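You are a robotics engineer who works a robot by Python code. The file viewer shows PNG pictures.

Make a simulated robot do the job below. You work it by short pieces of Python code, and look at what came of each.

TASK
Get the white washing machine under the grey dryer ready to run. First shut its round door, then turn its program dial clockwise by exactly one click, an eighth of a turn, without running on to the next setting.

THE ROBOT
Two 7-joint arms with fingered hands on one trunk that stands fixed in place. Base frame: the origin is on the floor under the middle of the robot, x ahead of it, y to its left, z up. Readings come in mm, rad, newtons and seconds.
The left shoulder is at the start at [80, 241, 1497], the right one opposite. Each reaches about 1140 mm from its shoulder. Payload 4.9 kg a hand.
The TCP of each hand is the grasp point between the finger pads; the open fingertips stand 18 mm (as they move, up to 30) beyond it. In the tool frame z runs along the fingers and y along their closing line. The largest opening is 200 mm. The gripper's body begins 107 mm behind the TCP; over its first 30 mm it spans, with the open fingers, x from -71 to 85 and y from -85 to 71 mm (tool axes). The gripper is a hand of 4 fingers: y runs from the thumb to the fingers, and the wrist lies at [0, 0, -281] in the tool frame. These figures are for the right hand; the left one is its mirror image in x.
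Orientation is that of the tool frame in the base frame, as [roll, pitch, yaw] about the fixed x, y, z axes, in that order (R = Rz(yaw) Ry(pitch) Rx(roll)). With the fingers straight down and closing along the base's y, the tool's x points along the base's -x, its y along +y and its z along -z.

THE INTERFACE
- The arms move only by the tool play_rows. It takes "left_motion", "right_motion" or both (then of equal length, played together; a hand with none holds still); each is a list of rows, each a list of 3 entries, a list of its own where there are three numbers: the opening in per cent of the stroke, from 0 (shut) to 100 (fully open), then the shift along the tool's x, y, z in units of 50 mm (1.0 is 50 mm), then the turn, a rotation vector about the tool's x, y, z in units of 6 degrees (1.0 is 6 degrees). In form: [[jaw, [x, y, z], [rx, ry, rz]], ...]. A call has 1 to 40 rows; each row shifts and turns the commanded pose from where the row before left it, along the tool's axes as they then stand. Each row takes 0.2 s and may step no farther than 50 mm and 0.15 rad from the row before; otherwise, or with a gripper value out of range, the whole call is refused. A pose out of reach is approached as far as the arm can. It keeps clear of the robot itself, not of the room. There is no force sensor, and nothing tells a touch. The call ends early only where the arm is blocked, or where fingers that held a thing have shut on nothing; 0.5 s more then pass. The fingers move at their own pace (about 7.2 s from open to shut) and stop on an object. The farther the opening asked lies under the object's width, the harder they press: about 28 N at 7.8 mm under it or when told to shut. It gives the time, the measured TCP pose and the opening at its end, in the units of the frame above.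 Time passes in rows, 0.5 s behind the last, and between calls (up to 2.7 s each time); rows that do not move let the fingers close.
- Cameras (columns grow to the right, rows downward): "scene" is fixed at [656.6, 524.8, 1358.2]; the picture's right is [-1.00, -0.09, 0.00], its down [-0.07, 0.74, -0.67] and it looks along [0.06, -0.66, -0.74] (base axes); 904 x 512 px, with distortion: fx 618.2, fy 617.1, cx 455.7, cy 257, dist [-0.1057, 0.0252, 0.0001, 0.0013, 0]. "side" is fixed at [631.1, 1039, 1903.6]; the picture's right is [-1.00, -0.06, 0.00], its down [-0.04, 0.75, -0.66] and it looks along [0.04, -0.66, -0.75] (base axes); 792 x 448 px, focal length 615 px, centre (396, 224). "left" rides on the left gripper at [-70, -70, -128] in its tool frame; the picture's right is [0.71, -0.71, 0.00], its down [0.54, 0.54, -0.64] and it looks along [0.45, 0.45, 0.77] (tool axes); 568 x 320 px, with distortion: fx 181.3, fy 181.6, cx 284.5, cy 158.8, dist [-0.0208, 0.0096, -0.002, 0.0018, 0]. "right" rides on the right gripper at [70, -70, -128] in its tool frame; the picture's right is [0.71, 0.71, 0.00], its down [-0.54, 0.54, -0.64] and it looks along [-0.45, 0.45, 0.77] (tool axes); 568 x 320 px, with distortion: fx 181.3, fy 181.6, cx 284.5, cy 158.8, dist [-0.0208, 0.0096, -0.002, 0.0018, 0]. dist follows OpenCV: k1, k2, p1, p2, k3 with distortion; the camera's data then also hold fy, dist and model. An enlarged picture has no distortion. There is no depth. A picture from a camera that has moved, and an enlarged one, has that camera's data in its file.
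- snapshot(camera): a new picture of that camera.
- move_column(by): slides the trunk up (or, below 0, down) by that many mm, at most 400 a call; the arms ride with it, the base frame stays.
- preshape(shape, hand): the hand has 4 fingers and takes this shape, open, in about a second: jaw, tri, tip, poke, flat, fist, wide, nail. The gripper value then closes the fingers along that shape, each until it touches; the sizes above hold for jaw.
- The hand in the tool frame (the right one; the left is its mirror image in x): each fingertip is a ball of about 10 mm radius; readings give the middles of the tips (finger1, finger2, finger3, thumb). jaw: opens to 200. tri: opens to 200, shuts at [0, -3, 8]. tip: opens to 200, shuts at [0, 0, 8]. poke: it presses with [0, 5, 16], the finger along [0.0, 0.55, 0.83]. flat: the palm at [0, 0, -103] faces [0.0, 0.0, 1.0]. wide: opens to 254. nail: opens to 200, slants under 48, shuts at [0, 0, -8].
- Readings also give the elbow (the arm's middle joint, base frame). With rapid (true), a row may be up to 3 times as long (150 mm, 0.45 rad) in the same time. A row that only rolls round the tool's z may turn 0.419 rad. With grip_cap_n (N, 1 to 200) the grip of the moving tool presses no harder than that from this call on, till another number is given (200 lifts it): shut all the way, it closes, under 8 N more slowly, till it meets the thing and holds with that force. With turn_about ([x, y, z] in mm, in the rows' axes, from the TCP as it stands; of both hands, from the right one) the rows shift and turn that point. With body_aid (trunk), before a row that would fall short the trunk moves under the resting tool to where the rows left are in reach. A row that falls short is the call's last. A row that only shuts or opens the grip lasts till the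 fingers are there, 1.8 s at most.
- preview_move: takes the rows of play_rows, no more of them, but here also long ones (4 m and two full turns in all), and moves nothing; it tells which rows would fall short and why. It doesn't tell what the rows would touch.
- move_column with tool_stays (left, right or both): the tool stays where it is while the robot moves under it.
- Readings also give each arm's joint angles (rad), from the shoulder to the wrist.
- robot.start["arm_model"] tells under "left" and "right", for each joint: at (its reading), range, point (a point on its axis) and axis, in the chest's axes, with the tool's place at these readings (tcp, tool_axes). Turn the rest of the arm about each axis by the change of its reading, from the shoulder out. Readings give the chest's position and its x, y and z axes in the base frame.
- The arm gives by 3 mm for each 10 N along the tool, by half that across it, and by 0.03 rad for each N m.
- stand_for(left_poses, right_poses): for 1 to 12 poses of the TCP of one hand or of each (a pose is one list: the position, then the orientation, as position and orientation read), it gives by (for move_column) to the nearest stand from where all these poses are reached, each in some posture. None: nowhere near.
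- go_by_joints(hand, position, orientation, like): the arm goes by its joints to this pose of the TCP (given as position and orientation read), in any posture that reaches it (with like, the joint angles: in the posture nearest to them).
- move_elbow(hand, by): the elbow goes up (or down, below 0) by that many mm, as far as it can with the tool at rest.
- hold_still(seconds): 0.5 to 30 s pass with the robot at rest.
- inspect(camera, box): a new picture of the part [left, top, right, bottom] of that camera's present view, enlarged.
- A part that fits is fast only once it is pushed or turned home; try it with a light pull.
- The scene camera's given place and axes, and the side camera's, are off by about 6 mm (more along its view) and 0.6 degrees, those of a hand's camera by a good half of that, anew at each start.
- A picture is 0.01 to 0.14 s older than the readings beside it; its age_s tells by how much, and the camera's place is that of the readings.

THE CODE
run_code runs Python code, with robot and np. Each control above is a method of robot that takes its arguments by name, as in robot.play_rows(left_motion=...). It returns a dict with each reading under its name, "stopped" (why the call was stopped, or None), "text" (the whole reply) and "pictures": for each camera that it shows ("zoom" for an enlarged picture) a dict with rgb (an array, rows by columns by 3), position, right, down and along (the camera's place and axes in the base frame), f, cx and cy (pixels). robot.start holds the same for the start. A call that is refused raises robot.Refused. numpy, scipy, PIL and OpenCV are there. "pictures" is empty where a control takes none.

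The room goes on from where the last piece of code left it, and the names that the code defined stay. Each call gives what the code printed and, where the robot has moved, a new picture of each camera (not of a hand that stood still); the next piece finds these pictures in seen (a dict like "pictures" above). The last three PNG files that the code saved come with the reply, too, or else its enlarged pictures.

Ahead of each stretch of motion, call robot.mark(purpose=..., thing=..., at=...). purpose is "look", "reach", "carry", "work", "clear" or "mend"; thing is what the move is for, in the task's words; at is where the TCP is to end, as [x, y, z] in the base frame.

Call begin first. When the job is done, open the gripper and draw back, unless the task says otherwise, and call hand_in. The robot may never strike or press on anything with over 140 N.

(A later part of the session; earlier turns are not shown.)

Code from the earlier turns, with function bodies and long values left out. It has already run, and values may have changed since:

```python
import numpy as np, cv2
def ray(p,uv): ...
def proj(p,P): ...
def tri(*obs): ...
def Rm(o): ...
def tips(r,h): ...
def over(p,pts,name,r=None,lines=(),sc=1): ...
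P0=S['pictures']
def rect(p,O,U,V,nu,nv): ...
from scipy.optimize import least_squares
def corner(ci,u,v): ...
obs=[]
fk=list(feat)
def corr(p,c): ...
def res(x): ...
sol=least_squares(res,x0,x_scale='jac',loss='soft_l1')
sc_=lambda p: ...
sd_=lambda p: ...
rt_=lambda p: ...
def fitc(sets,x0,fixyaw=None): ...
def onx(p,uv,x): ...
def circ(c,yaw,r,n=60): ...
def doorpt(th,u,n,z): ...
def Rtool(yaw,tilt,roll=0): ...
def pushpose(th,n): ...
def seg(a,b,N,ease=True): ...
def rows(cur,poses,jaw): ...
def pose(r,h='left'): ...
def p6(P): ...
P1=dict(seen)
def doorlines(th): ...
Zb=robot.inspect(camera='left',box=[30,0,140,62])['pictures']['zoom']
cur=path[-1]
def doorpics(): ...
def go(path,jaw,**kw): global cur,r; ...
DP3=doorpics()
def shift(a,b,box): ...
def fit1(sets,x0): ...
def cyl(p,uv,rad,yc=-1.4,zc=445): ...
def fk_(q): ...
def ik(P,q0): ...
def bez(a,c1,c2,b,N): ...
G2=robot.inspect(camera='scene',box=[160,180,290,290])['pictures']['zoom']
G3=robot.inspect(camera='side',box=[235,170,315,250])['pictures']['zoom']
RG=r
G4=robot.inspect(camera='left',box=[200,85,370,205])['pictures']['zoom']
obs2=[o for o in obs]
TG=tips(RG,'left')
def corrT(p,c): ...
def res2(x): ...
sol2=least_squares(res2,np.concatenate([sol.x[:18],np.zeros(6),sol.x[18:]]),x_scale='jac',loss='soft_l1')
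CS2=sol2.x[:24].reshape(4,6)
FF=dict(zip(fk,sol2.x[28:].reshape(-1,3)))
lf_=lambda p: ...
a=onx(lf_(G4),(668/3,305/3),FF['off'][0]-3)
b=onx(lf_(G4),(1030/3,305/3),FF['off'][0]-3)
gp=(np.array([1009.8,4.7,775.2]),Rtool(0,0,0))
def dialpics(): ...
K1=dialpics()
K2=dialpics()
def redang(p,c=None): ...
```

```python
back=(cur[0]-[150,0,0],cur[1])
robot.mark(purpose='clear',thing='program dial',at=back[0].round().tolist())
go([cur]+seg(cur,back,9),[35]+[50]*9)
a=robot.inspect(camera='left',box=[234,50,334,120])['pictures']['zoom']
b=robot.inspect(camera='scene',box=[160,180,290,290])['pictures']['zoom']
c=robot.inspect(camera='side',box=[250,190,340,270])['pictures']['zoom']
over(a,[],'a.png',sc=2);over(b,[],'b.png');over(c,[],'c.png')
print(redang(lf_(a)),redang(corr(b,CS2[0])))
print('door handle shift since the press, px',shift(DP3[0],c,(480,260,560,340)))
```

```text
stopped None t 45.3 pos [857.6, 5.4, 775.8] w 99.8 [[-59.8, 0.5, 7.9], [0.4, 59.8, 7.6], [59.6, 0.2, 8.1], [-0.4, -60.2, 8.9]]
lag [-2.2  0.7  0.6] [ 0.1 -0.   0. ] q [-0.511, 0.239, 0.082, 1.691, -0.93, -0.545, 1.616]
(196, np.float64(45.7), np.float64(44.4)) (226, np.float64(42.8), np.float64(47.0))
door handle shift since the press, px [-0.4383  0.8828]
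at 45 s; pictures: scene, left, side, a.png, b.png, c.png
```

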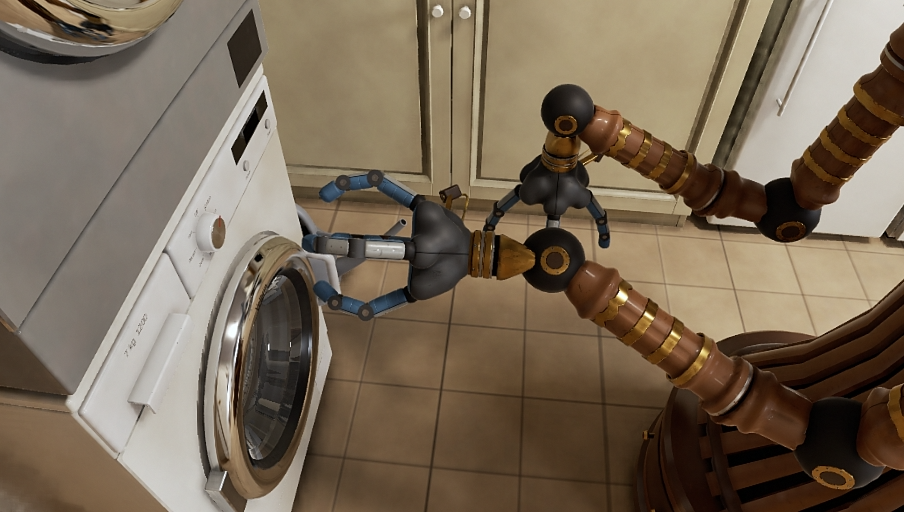

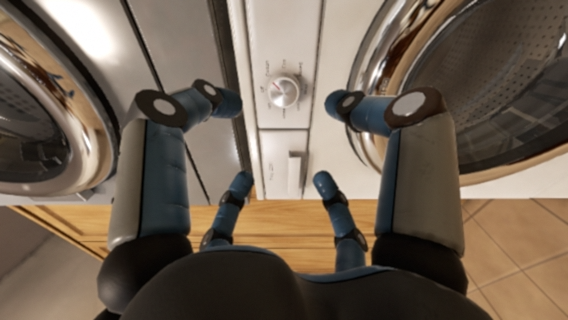

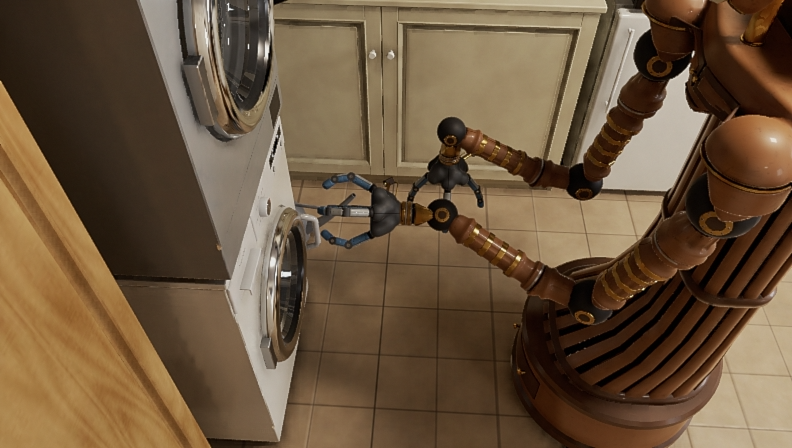

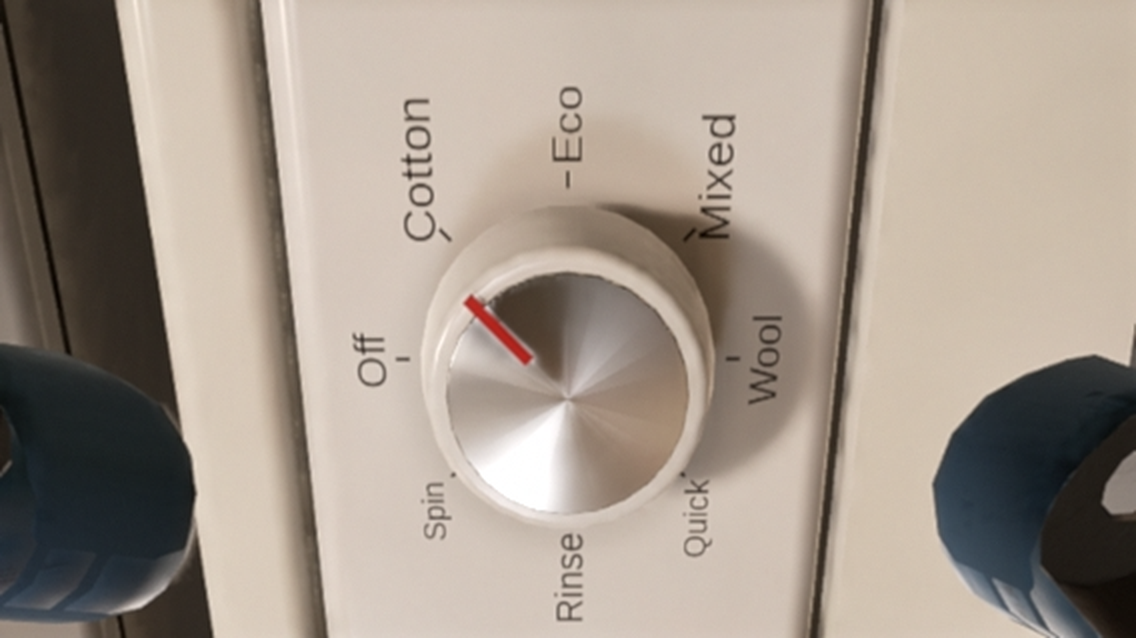

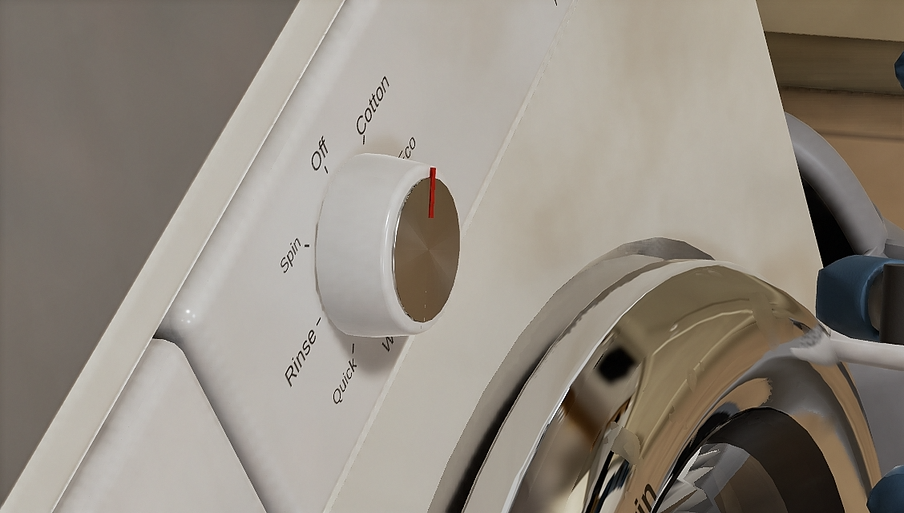

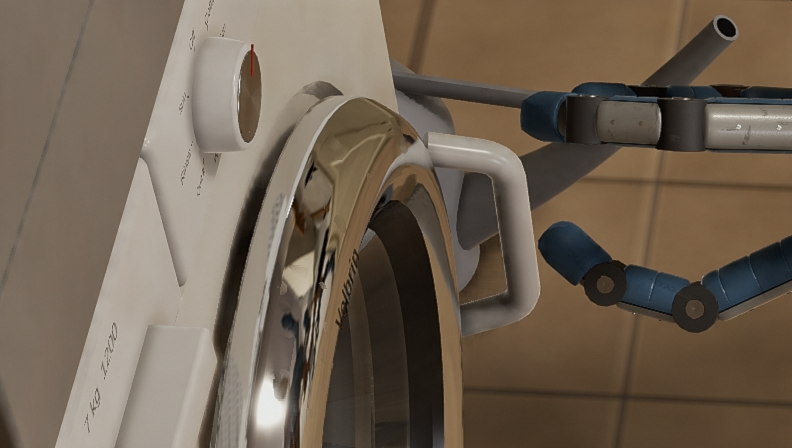

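Request:
hand_in()

```text
Handed in.
```

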